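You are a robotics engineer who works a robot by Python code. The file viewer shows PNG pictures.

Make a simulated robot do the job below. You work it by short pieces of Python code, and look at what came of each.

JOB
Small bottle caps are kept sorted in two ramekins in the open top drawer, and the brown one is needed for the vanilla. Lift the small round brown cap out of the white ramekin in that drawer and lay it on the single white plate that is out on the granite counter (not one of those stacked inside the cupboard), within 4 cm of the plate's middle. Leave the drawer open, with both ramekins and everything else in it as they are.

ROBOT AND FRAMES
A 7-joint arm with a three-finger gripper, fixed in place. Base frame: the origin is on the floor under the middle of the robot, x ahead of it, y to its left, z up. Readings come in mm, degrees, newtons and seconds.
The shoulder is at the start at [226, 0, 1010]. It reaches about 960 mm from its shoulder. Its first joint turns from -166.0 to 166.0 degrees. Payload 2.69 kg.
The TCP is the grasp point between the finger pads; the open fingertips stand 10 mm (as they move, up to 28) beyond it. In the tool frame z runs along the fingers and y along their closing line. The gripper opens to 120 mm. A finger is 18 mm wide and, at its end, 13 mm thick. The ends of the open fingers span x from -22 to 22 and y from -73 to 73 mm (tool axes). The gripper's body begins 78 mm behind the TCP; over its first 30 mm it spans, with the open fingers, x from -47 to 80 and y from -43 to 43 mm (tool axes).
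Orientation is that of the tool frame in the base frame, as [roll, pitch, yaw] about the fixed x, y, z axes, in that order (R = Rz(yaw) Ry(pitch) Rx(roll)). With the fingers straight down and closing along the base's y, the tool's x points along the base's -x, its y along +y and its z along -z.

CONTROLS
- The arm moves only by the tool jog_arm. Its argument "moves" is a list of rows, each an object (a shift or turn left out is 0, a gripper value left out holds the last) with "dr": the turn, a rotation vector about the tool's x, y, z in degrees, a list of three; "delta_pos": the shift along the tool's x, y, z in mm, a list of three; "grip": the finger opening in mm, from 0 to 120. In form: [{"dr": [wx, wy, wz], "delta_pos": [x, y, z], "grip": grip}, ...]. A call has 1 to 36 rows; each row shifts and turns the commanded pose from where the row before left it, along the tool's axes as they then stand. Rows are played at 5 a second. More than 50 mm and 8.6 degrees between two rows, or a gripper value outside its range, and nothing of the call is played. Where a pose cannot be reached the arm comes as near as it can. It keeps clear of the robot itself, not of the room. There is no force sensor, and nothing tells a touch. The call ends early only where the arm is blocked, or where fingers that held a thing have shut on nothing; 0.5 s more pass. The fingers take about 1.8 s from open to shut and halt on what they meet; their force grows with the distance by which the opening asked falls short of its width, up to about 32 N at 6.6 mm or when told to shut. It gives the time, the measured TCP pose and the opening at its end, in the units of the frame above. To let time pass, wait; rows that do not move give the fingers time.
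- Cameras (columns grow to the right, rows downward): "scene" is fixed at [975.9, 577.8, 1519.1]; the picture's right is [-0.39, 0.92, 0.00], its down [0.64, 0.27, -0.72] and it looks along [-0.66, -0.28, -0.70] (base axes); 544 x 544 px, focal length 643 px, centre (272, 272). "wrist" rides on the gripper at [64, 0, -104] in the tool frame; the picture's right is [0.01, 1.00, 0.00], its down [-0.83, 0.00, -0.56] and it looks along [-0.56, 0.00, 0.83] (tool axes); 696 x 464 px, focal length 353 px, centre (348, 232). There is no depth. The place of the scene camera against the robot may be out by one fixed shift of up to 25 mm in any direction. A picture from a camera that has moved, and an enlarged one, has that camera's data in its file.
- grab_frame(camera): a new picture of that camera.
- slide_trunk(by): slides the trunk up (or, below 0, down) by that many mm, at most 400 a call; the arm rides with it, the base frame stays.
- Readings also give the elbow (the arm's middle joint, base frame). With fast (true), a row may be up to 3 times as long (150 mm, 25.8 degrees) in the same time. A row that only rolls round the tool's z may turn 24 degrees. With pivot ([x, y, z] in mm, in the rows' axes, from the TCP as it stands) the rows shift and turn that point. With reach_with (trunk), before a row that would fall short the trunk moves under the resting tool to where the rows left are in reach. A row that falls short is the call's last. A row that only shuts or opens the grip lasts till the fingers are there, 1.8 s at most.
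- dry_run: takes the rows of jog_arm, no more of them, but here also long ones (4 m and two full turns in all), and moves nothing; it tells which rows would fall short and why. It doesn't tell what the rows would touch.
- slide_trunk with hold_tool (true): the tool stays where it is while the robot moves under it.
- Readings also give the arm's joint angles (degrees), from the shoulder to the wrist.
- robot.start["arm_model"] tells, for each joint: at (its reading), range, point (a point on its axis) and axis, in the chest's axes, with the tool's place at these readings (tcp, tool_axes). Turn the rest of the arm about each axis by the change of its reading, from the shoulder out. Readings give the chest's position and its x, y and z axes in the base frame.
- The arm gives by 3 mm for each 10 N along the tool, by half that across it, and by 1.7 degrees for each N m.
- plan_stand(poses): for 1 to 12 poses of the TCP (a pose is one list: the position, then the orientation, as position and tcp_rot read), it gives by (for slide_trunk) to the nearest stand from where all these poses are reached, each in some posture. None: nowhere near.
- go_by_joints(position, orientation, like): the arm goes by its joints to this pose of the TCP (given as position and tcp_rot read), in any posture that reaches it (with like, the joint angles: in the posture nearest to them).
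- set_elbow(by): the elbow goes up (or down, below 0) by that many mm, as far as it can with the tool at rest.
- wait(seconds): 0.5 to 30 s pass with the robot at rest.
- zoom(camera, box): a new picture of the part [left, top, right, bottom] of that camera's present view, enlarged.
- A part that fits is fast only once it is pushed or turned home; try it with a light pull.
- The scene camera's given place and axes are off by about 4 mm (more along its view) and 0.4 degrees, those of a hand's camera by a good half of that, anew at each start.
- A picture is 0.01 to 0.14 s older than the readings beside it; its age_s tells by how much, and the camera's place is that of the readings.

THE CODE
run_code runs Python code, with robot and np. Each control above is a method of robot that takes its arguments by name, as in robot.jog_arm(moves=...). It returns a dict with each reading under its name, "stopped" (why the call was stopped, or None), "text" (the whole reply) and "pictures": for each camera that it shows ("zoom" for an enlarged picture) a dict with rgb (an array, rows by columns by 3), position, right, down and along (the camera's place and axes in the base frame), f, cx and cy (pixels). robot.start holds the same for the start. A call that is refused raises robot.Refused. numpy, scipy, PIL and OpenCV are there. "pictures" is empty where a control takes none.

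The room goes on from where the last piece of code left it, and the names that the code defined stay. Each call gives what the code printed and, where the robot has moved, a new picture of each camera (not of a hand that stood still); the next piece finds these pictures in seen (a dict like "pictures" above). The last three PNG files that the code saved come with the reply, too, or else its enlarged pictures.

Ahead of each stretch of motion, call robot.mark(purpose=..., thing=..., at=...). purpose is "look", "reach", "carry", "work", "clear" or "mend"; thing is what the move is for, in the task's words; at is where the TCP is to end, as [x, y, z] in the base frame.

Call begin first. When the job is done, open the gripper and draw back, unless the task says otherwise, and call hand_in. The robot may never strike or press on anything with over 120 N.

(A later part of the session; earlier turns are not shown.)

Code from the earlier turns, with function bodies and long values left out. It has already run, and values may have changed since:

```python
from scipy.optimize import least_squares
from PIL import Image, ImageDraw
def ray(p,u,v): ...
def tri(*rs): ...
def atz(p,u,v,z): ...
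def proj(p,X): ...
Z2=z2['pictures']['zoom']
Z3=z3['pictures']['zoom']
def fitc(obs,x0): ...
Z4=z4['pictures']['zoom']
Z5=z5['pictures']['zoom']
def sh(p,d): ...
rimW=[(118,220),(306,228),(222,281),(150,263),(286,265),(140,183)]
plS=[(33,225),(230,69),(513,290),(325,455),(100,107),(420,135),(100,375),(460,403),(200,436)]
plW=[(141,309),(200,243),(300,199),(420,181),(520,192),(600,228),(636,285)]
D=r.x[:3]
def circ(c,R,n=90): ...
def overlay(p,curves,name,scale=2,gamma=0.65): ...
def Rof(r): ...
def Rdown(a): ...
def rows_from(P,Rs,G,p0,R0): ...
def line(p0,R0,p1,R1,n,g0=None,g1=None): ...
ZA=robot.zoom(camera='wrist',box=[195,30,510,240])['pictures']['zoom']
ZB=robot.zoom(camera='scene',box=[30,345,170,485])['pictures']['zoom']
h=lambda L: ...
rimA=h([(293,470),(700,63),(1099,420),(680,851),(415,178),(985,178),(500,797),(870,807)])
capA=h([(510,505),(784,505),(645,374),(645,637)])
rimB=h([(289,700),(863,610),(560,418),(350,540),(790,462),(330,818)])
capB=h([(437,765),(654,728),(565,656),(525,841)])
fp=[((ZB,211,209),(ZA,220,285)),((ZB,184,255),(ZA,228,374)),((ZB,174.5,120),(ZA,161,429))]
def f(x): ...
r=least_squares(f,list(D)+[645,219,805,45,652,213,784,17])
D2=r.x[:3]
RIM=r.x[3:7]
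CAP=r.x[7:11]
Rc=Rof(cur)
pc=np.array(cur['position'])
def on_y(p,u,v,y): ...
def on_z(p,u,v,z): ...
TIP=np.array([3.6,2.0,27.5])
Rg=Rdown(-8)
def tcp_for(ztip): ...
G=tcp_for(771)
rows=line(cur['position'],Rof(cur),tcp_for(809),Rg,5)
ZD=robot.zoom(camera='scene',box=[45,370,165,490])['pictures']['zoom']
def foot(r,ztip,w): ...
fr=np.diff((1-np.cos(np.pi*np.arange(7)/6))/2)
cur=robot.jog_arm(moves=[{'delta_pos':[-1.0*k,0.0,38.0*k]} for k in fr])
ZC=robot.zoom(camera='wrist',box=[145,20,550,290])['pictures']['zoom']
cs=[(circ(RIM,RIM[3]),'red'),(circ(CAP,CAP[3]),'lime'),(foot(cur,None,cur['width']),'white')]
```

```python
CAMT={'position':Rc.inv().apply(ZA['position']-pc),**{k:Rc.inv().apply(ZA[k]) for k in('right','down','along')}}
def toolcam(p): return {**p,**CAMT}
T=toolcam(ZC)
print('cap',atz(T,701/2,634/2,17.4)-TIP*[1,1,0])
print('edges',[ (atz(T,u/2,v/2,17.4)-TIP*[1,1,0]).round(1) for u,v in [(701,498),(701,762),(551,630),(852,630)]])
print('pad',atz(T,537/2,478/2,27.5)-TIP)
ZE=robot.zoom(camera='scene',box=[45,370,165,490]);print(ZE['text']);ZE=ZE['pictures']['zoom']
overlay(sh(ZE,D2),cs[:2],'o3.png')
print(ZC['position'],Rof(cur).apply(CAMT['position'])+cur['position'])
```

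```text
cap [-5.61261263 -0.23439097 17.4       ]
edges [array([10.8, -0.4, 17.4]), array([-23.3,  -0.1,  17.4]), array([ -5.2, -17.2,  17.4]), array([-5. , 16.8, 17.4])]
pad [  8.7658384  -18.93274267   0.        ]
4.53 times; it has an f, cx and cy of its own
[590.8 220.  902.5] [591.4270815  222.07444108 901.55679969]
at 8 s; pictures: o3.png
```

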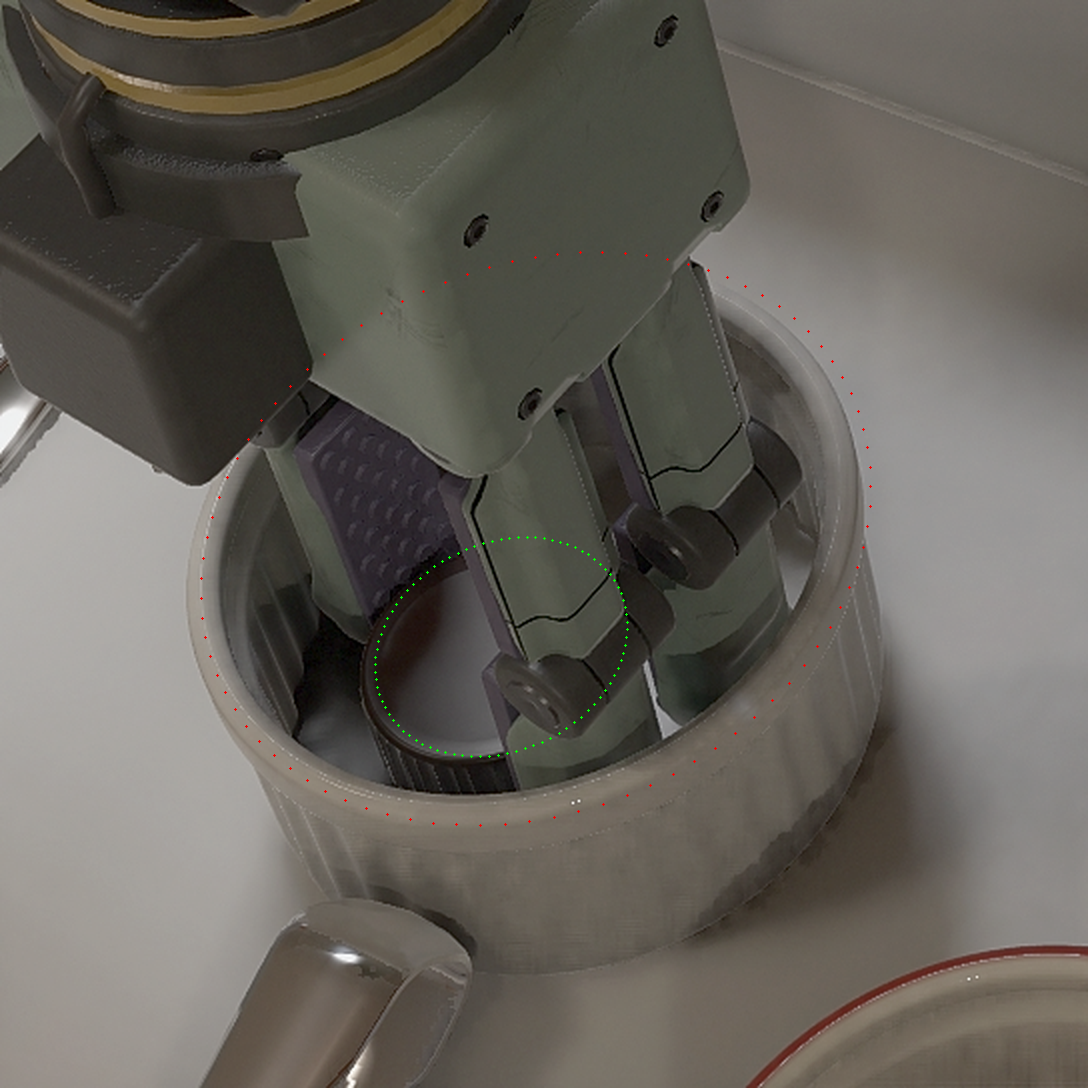

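```python
robot.mark(purpose='reach',thing='brown cap',at=cur['position'])
cur=robot.jog_arm(moves=[{'grip':28.0}]);print(cur['text'])
if 30.5<cur['width']<36:
    p=np.array(cur['position'])
    robot.mark(purpose='carry',thing='brown cap',at=[float(p[0]),float(p[1]),float(p[2]+60)])
    fr=np.diff((1-np.cos(np.pi*np.arange(7)/6))/2)
    cur=robot.jog_arm(moves=[{'delta_pos':[0,0,-60*k]} for k in fr]);print(cur['text'])
ZF=robot.zoom(camera='scene',box=[40,350,170,480])['pictures']['zoom']
ZG=robot.zoom(camera='wrist',box=[145,20,550,290])['pictures']['zoom']
```

```text
clock: 8.3
position: [655.1, 211.4, 798.8]
tcp_rot: [180.0, 0.2, 172.2]
width: 33.7
joint angles: [28.0, 93.0, -88.6, 108.3, -86.9, 90.4, -91.8]
elbow: [558.4, -136.2, 1032.0]
joints allow a turn about the tool's z of: [270.0, -80.0]
trunk travel left (down, up): [-587.0, 26.0]
chest position: [126.5, 0.2, 1009.9]
chest axes: [[1.0, 0.0, 0.0], [0.0, 1.0, 0.0], [0.0, 0.0, 1.0]]
clock: 9.8
position: [655.3, 211.7, 859.6]
tcp_rot: [180.0, 0.2, 172.2]
width: 33.7
joint angles: [27.8, 97.4, -83.0, 106.8, -81.1, 94.5, -92.3]
elbow: [557.0, -135.7, 1061.4]
joints allow a turn about the tool's z of: [270.0, -80.0]
trunk travel left (down, up): [-587.0, 26.0]
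chest position: [126.5, 0.2, 1009.9]
chest axes: [[1.0, 0.0, 0.0], [0.0, 1.0, 0.0], [0.0, 0.0, 1.0]]
at 10 s; pictures: scene, wrist, 029_zoom.png, 030_zoom.png
```

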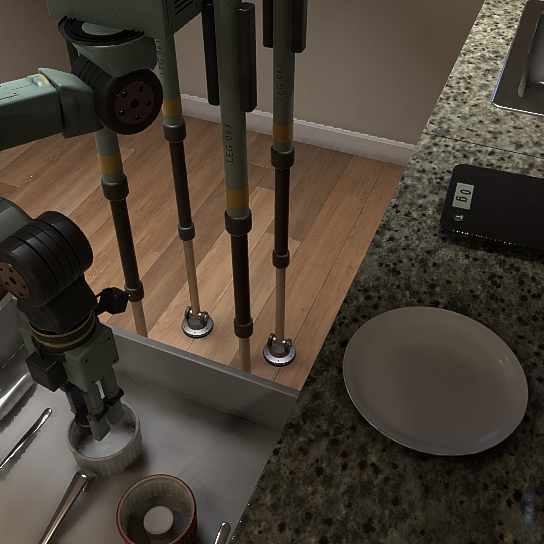

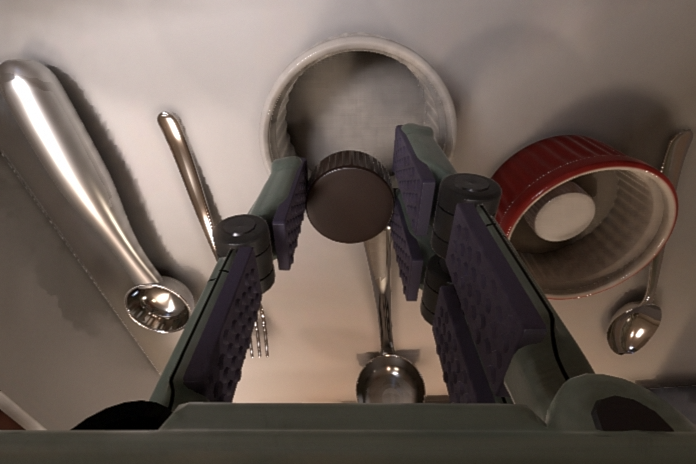

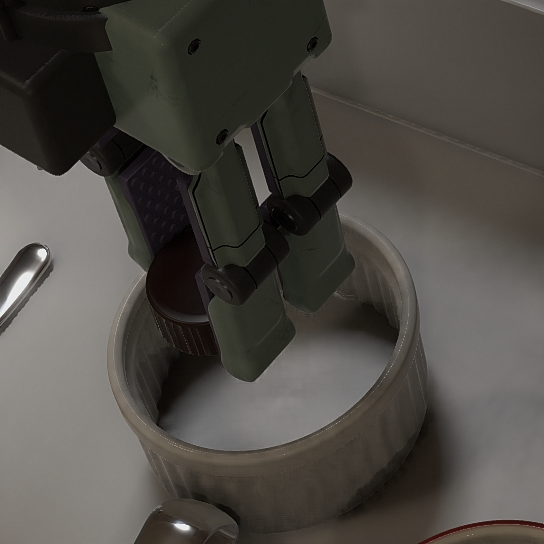

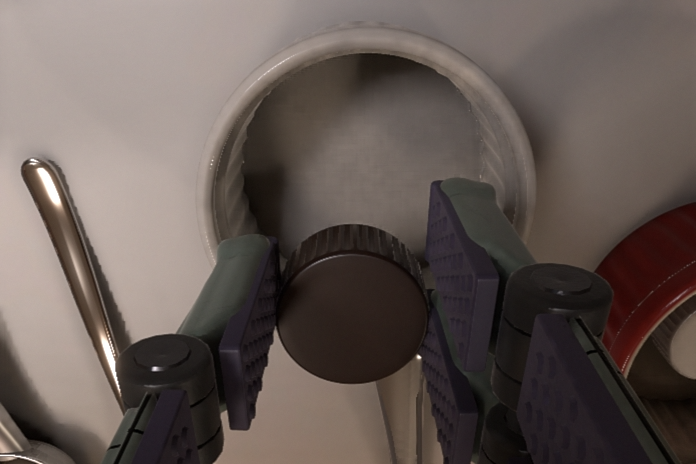

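```python
T=toolcam(ZG)
for zt in (15,17.4,20):
    a=atz(T,278,316,zt);b=atz(T,428,316,zt);n=atz(T,353,251,zt)
    o,d=ray(T,353,224);print(zt,'dia',np.linalg.norm(a-b).round(1),'bottom z',(o+d*(n[0]-o[0])/d[0])[2].round(1))
PL=fitc([(sh(Z4,D2),plS),(Z5,plW)],[506,577,934,99]);print(PL)
Rp=Rof(cur)
goal=np.array([PL[0][0],PL[0][1],1000.])-Rp.apply([-2,2,0])
P0=np.array(cur['position']);P1=np.array([650,225,1010.]);P2=np.array([530,520,1060.]);P3=goal
n=16;u=(1-np.cos(np.pi*np.arange(1,n+1)/n))/2
P=[(1-k)**3*P0+3*k*(1-k)**2*P1+3*k*k*(1-k)*P2+k**3*P3 for k in u]
rows=rows_from(P,[Rp]*n,[None]*n,P0,Rp)
print(np.round(P),max(np.linalg.norm(r_['delta_pos']) for r_ in rows))
dr=robot.dry_run(moves=rows+[{'delta_pos':[0,0,55]}]);print(dr['text'])
if 'every row is in reach' in dr['text']:
    robot.mark(purpose='carry',thing='brown cap',at=[float(v) for v in goal])
    cur=robot.jog_arm(moves=rows);print(cur['text'])
```

```text
15 dia 33.2 bottom z 30.4
17.4 dia 33.9 bottom z 33.1
20 dia 34.6 bottom z 36.1
(array([509.6, 577.8, 931.8,  99.6]), array([-1.1,  0.9,  0.5, -0.2, -0.7,  0.1,  1. , -1.3,  0.8, -0.7,  0.8,
        0.5, -0. , -0.8, -0.5,  0.6]))
[[ 655.  212.  864.]
 [ 654.  214.  876.]
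 [ 652.  221.  895.]
 [ 646.  234.  919.]
 [ 637.  257.  945.]
 [ 624.  289.  970.]
 [ 607.  331.  992.]
 [ 588.  378. 1009.]
 [ 568.  426. 1020.]
 [ 550.  471. 1024.]
 [ 535.  509. 1024.]
 [ 523.  538. 1019.]
 [ 515.  557. 1013.]
 [ 510.  569. 1006.]
 [ 508.  574. 1002.]
 [ 507.  576. 1000.]] 53.63037953083882
every row is in reach
Traceback (most recent call last):
  File "code13", line 16, in <module>
    cur=robot.jog_arm(moves=rows);print(cur['text'])
Refused: row 8 steps farther than a row can; nothing moved
at 10 s; pictures: scene, wrist
```

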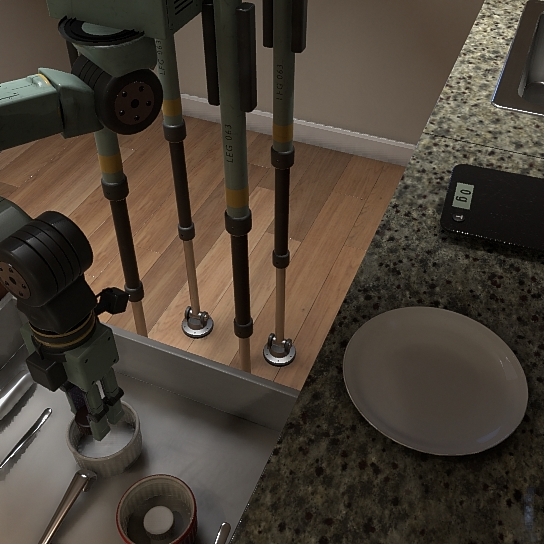

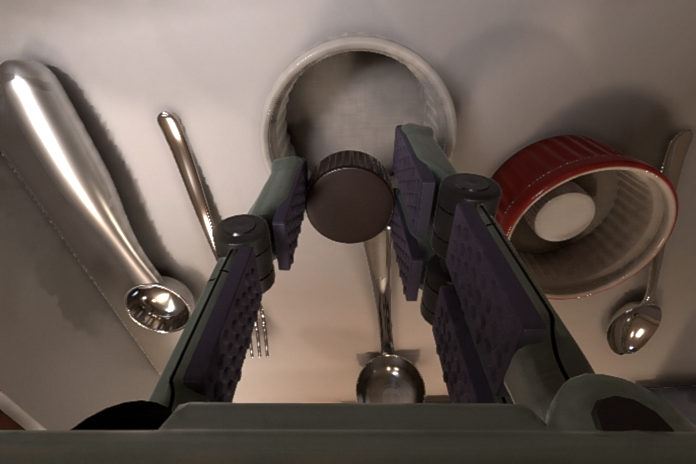

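```python
n=19;u=(1-np.cos(np.pi*np.arange(1,n+1)/n))/2
goal[2]=985;P3=goal
P=[(1-k)**3*P0+3*k*(1-k)**2*P1+3*k*k*(1-k)*P2+k**3*P3 for k in u]
rows=rows_from(P,[Rp]*n,[None]*n,P0,Rp)
robot.mark(purpose='carry',thing='brown cap',at=[float(v) for v in goal])
cur=robot.jog_arm(moves=rows);print(cur['text'])
ZH=robot.zoom(camera='scene',box=[330,270,540,480])['pictures']['zoom']
overlay(sh(ZH,D2),[],'o3.png',gamma=0.55)
WH=robot.grab_frame(camera='wrist')['pictures']['wrist']
overlay(WH,[(circ(PL[0],PL[0][3]),'red')],'o2.png',gamma=0.8)
```

```text
clock: 13.9
position: [506.6, 574.7, 984.3]
tcp_rot: [180.0, 0.2, 172.2]
width: 33.7
joint angles: [-35.6, 109.5, -88.2, 53.8, -75.3, 102.9, -80.8]
elbow: [481.3, 224.8, 1131.7]
joints allow a turn about the tool's z of: [260.0, -90.0]
trunk travel left (down, up): [-587.0, 26.0]
chest position: [126.5, 0.2, 1009.9]
chest axes: [[1.0, 0.0, 0.0], [0.0, 1.0, 0.0], [0.0, 0.0, 1.0]]
at 14 s; pictures: scene, wrist, o3.png, o2.png
```

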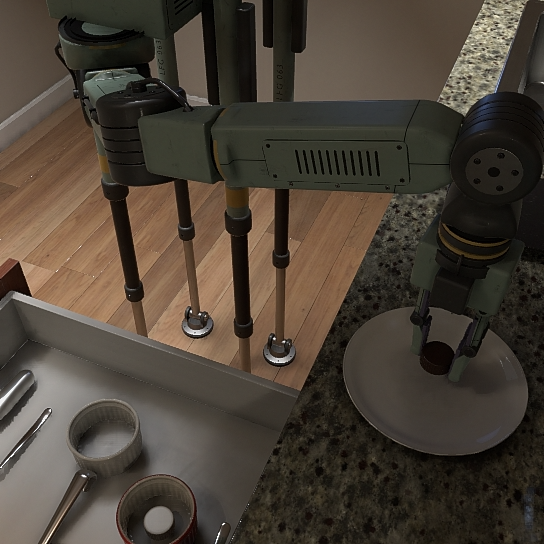

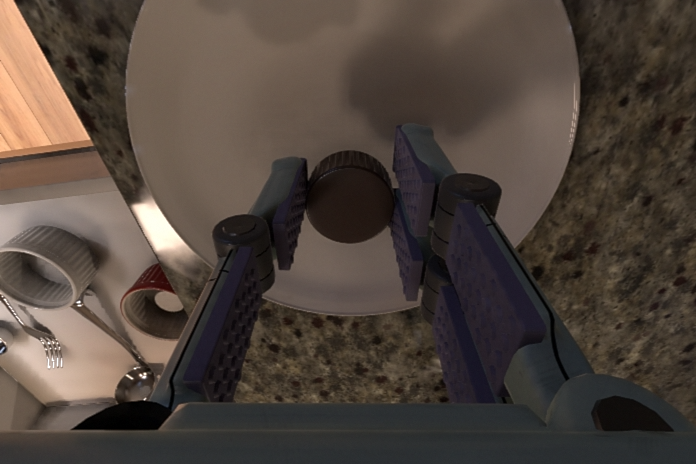

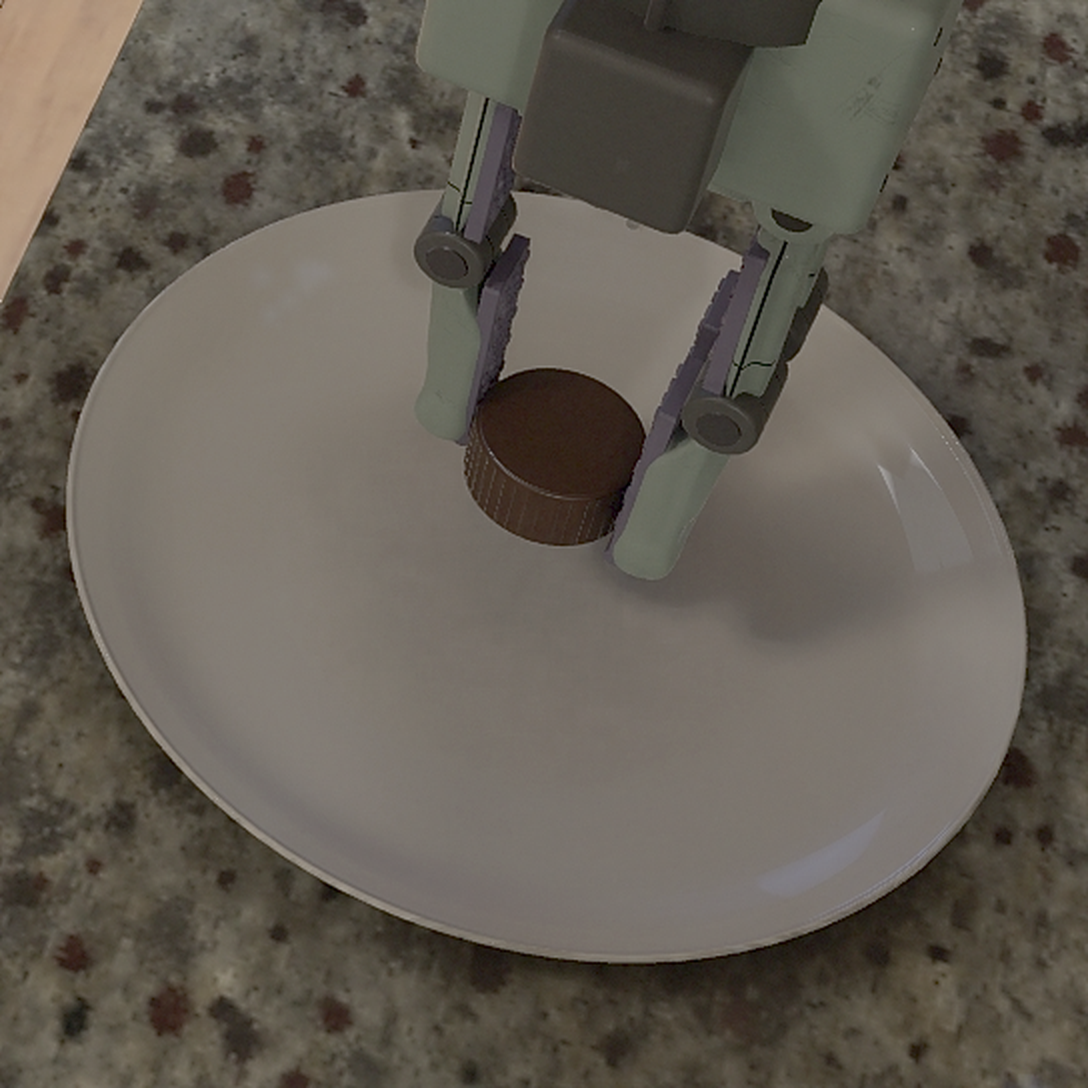

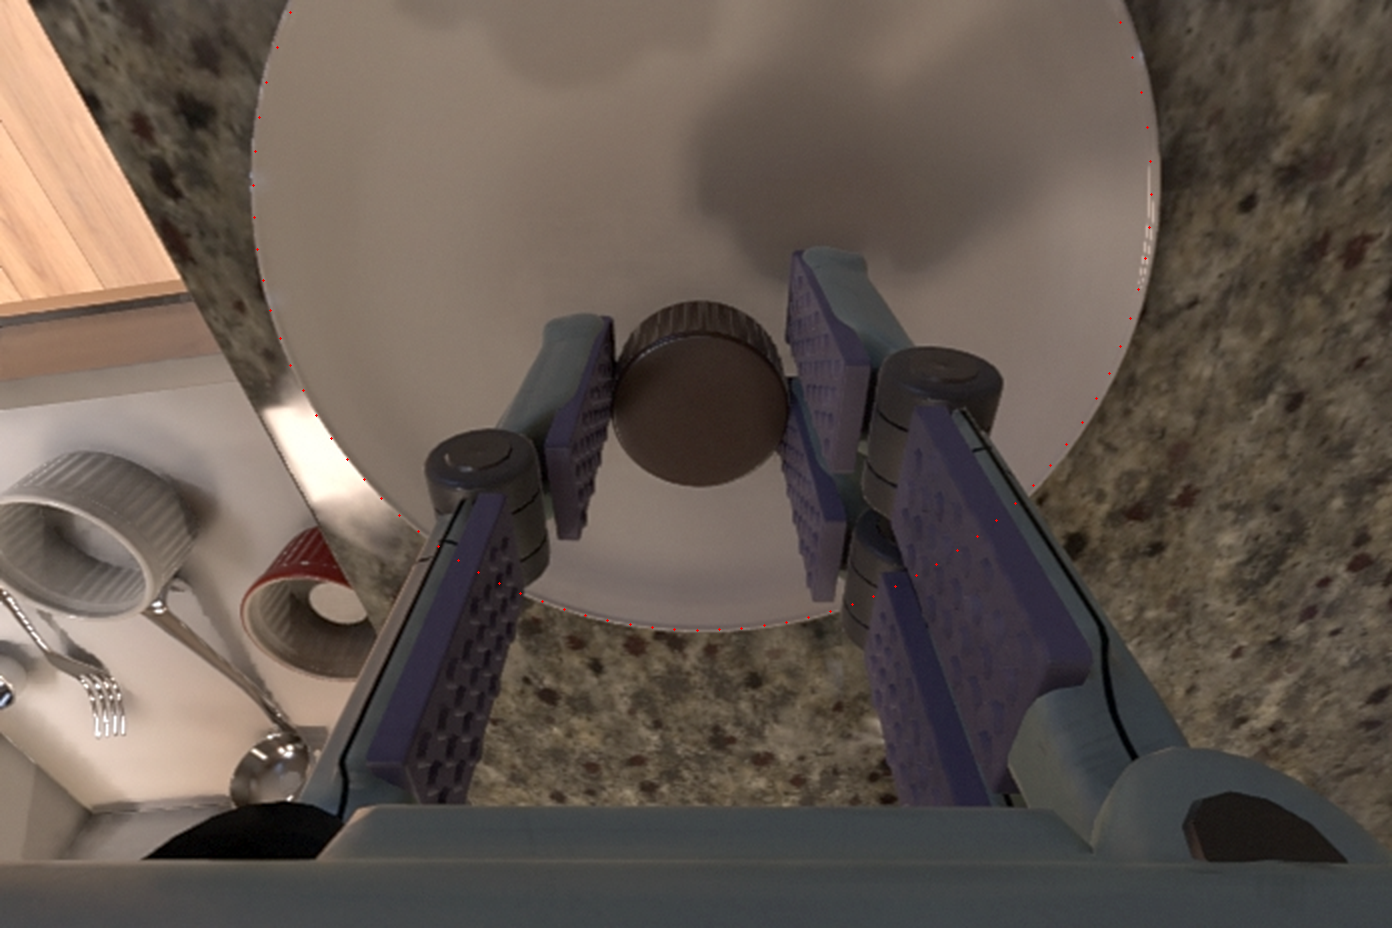

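```python
import cv2
from scipy.ndimage import map_coordinates, gaussian_filter
Rn=Rof(cur);pn=np.array(cur['position'])
WN={**WH,'position':pn+Rn.apply(CAMT['position']),**{k:Rn.apply(CAMT[k]) for k in('right','down','along')}}
print(WN['position'],WH['position'])
plH=h([(251,185),(1161,180),(690,632),(290,0),(1121,0),(1050,472),(300,390),(540,603),(830,615),(1130,340)])
def f(x):
    d=x[:3];c=x[3:];r=[]
    for p,pts in [(sh(Z4,d),plS),(WN,plH)]:
        for u,v in pts:
            P=atz(p,u,v,c[2]);r.append(np.hypot(*(P[:2]-c[:2]))-c[3])
    X=pn+Rn.apply(atz(toolcam(ZG),353,319,18.0));o,dd=ray(sh(ZH,d),561/2,433/2);r+=list(np.cross(X-o,dd))
    r+=list((d-D2)/4);return r
r=least_squares(f,list(D2)+list(PL[0]));print(r.x.round(1),r.fun.round(1));D3=r.x[:3];PL3=r.x[3:]
ZI=sh(robot.zoom(camera='scene',box=[274,274,544,544])['pictures']['zoom'],D3)
def ortho(p,xs,ys,z):
    X,Y=np.meshgrid(xs,ys,indexing='ij');uv=proj(p,np.stack([X,Y,np.full_like(X,z)],-1))
    return map_coordinates(p['rgb'].astype(float).mean(2),[uv[...,1]-.5,uv[...,0]-.5],order=1)
def ncc(a,b,s0,s1):
    a=gaussian_filter(a,s0)-gaussian_filter(a,s1);b=gaussian_filter(b,s0)-gaussian_filter(b,s1);return (a*b).sum()/np.sqrt((a*a).sum()*(b*b).sum())
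def sweep(xs,ys,s0,s1):
    res=[]
    for z in np.arange(902,932,.5):
        a=ortho(WN,xs,ys,z)
        for dy in (-2,-1,0,1,2): res.append((round(ncc(a,ortho(ZI,xs,ys+dy,z),s0,s1),3),z,dy))
    return sorted(res)[::-1][:3]
print('counter',sweep(np.arange(635,700.),np.arange(510,590.),1,6))
c=atz(WN,400,90,918);print(c)
xs=np.arange(c[0]-25,c[0]+35);ys=np.arange(c[1]-25,c[1]+55)
ims=[]
for z in (914,918,922):
    a=ortho(WN,xs,ys,z);b=ortho(sh(ZH,D3),xs,ys,z)
    nm=lambda a:np.clip((a/np.percentile(a,80)-.55)/.55,0,1)*255
    ims.append(np.vstack([nm(a),nm(b)]))
Image.fromarray(np.hstack(ims).astype(np.uint8)).resize((1200,600),Image.BICUBIC).save('o4.png')
```

```text
[ 441.8270815   584.57444108 1086.65679969] [ 442.1  585.5 1086.6]
[ -1.5   6.1 -14.8 509.  577.6 932.  100.3] [-1.1  0.5  0.1 -0.3 -1.  -0.4  1.  -1.5  0.8  0.2  0.6 -0.2  0.4  0.3
 -0.2  0.3  0.   0.2  0.3  0.2  1.1 -0.2  0.5 -0.1  0.7]
counter [(np.float64(0.987), np.float64(912.0), 0), (np.float64(0.95), np.float64(912.5), 0), (np.float64(0.944), np.float64(911.5), 0)]
[480.34257691 603.19197136 918.        ]
at 14 s; pictures: o4.png
```

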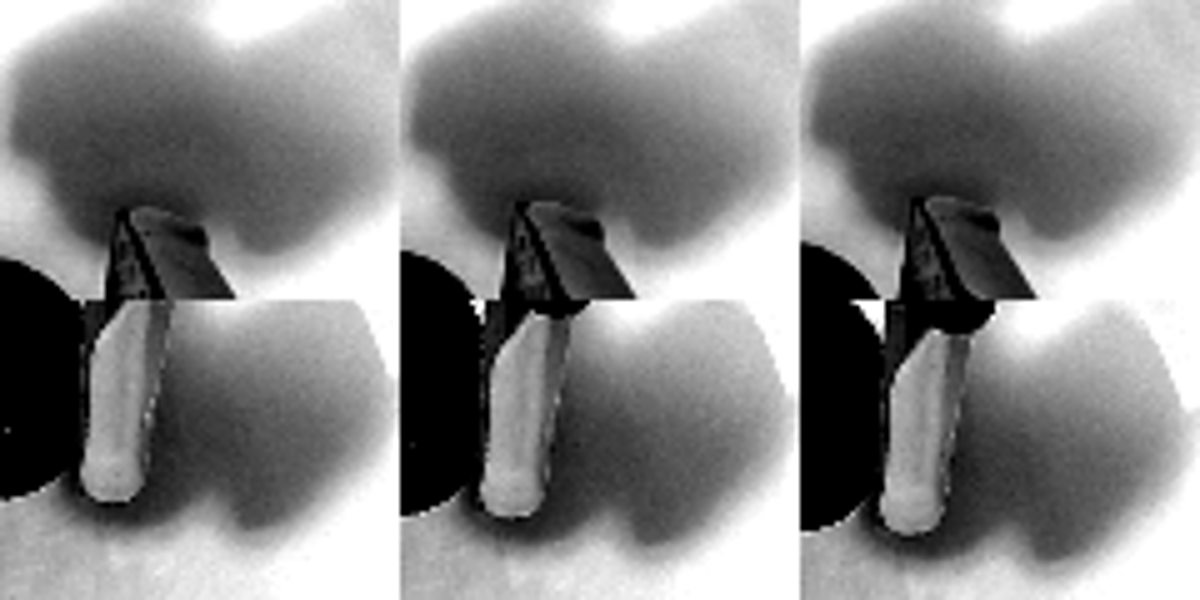

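```python
goal=np.array([507.0,575.5,949.5])
robot.mark(purpose='carry',thing='brown cap',at=[float(v) for v in goal])
cur=robot.jog_arm(moves=line(cur['position'],Rof(cur),goal,Rof(cur),6));print(cur['text'])
ZJ=robot.zoom(camera='scene',box=[385,325,495,435])['pictures']['zoom']
overlay(sh(ZJ,D3),[],'o3.png',gamma=0.55)
```

```text
clock: 15.4
position: [507.7, 576.4, 950.5]
tcp_rot: [179.9, 0.2, 172.1]
width: 33.7
joint angles: [-34.1, 107.0, -89.0, 57.6, -76.2, 99.9, -79.2]
elbow: [489.9, 224.9, 1116.9]
joints allow a turn about the tool's z of: [260.0, -90.0]
trunk travel left (down, up): [-587.0, 26.0]
chest position: [126.3, -0.0, 1010.0]
chest axes: [[1.0, 0.0, 0.0002], [0.0, 1.0, 0.0002], [-0.0002, -0.0002, 1.0]]
at 15 s; pictures: scene, wrist, o3.png
```

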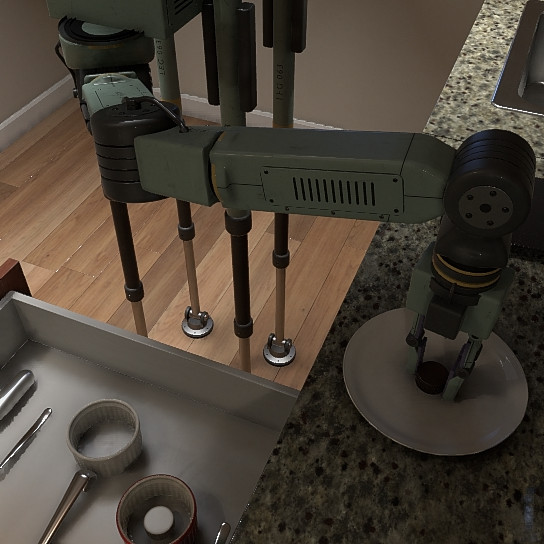

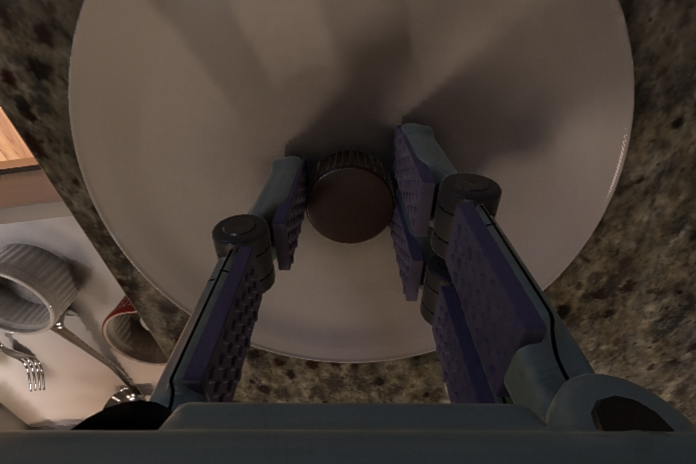

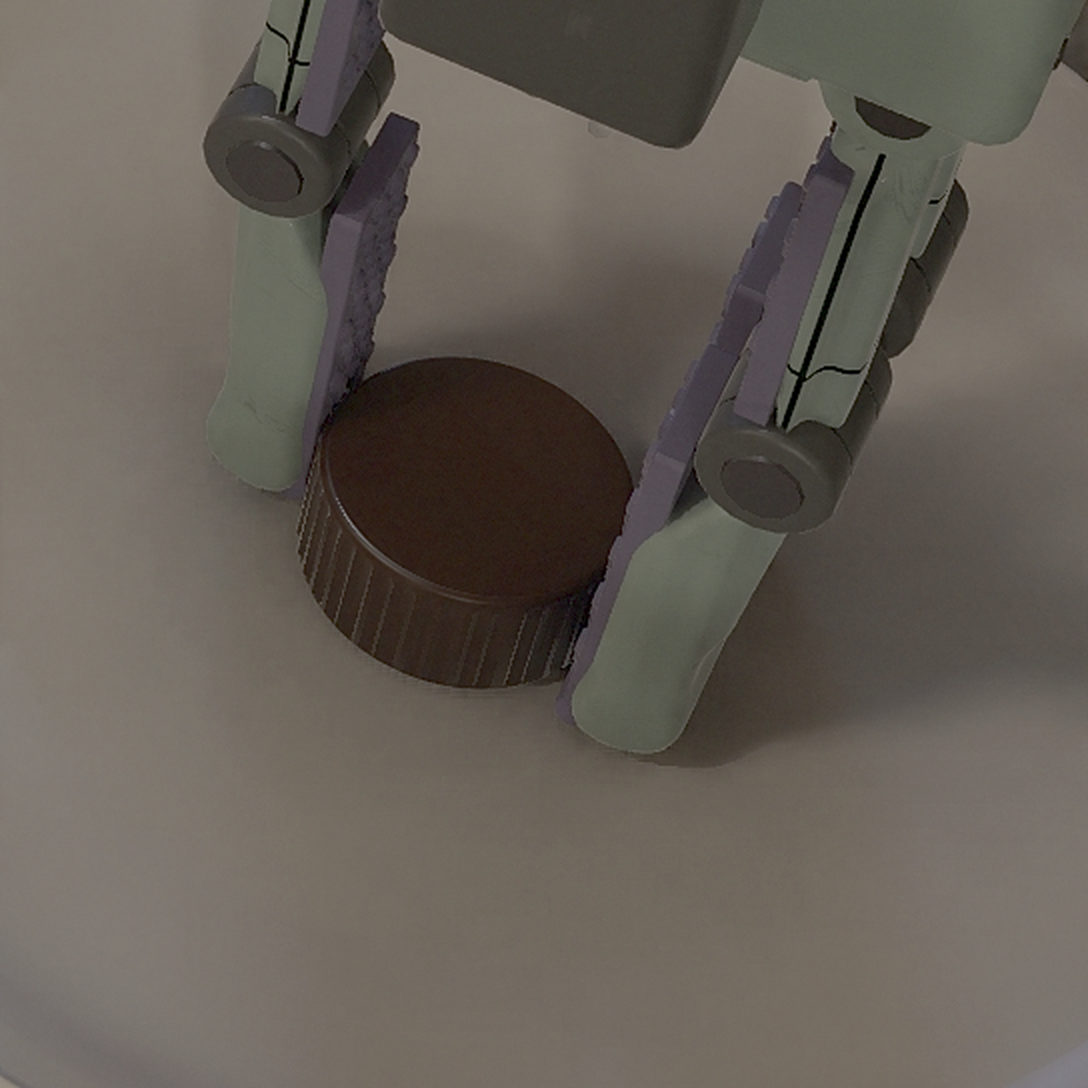

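```python
p=np.array(cur['position']);end=p+[0,0,130]
robot.mark(purpose='clear',thing='brown cap',at=[float(v) for v in end])
cur=robot.jog_arm(moves=[{'grip':52.0}]+line(p,Rof(cur),end,Rof(cur),7,52,90));print(cur['text'])
ZK=sh(robot.zoom(camera='scene',box=[330,280,540,490])['pictures']['zoom'],D3)
ZL=robot.zoom(camera='scene',box=[0,280,264,544])['pictures']['zoom']
overlay(ZK,[(circ(PL3,PL3[3]),'red'),(circ([PL3[0],PL3[1],933],17.2),'lime')],'o3.png',gamma=0.55)
Image.fromarray(np.hstack([Z3['rgb'],ZL['rgb']])).save('o4.png')
```

```text
clock: 17.9
position: [508.2, 576.6, 1079.1]
tcp_rot: [-179.9, 0.2, 172.4]
width: 89.8
joint angles: [-45.9, 116.2, -88.8, 32.8, -76.2, 112.5, -90.6]
elbow: [425.8, 257.5, 1168.8]
joints allow a turn about the tool's z of: [260.0, -80.0]
trunk travel left (down, up): [-587.0, 26.0]
chest position: [126.6, 0.2, 1009.8]
chest axes: [[1.0, 0.0, -0.0001], [0.0, 1.0, 0.0], [0.0001, 0.0, 1.0]]
at 18 s; pictures: scene, wrist, o3.png, o4.png
```

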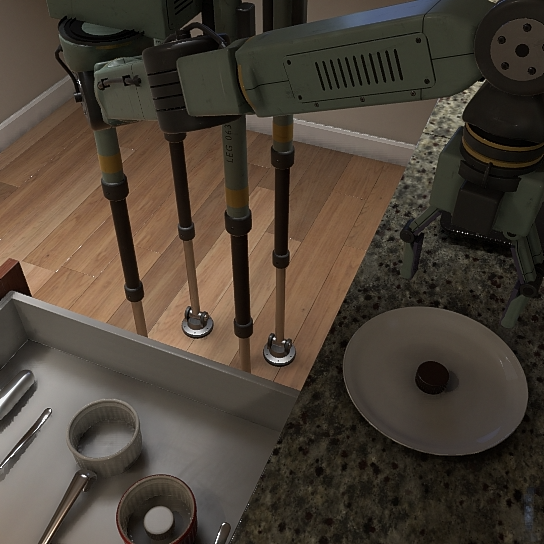

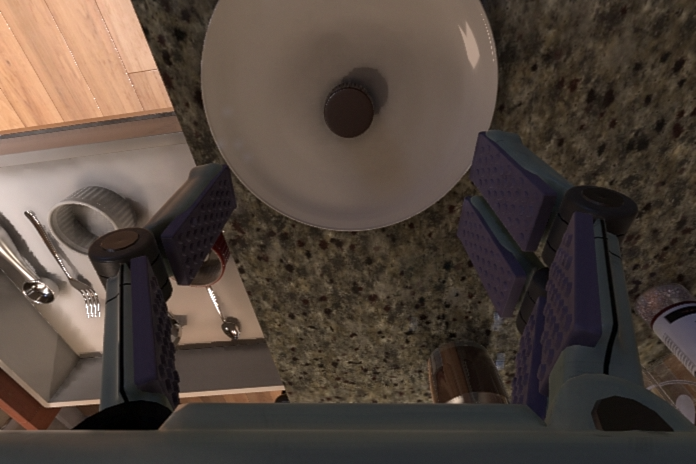

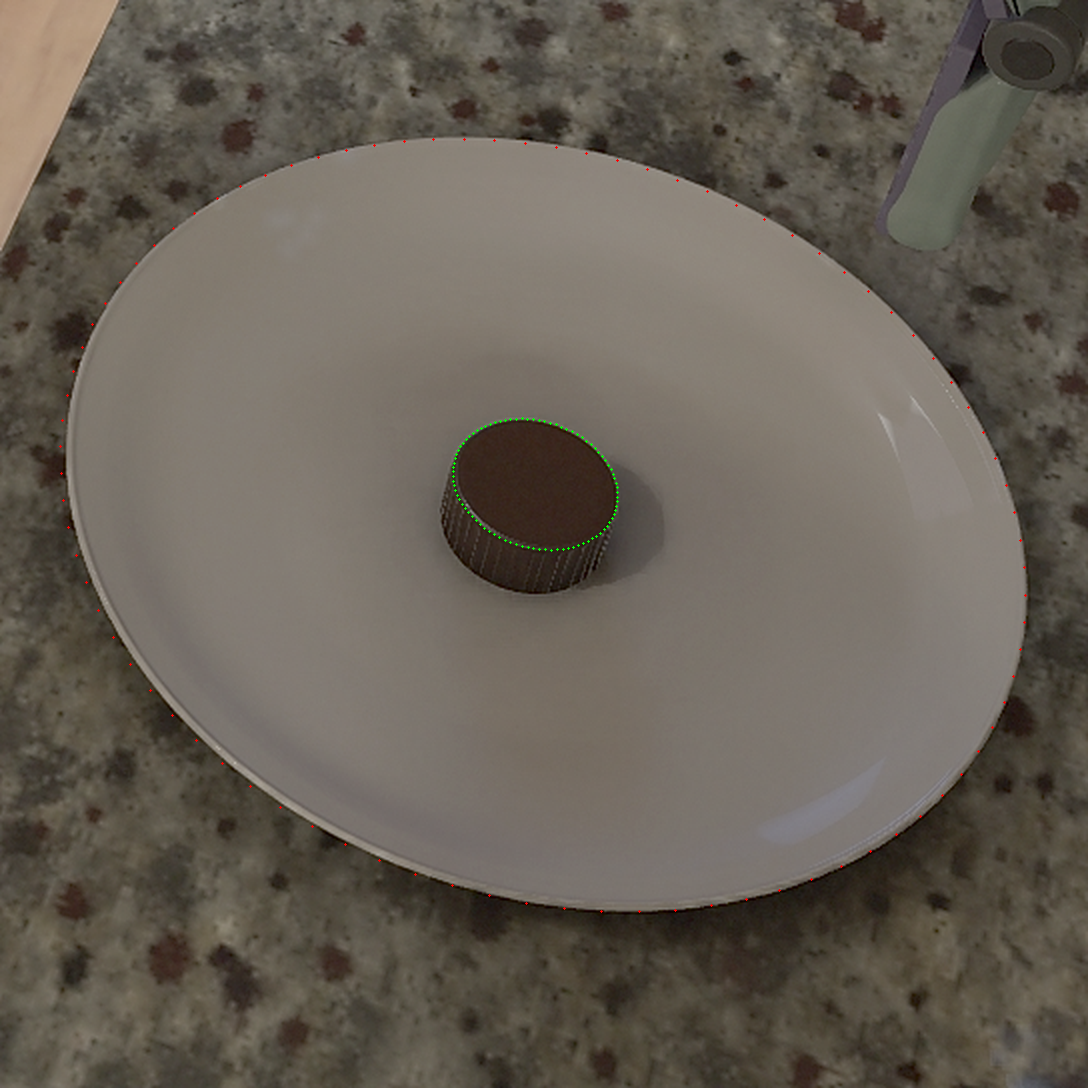

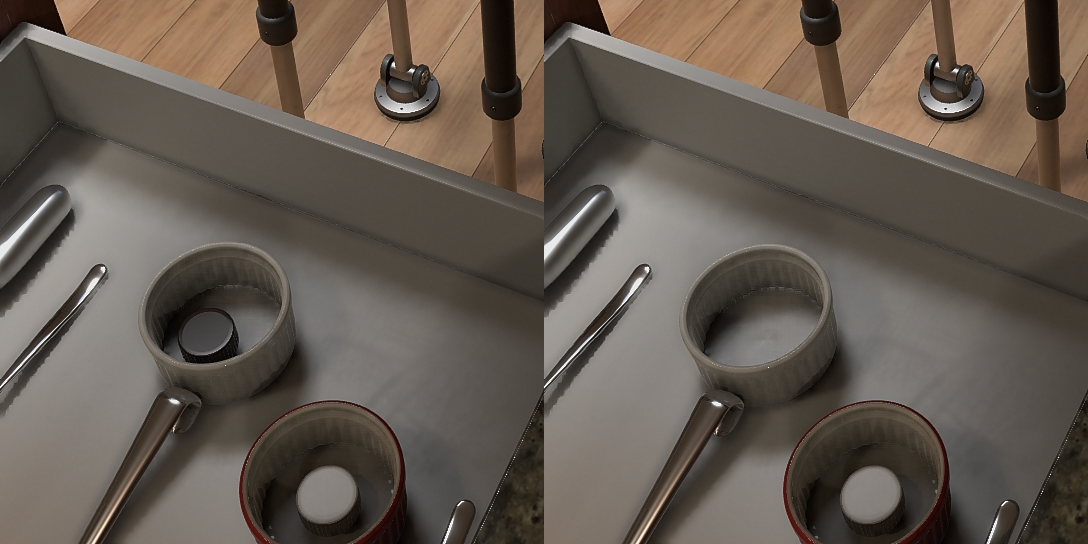

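Request:
hand_in()

```text
Handed in.
```

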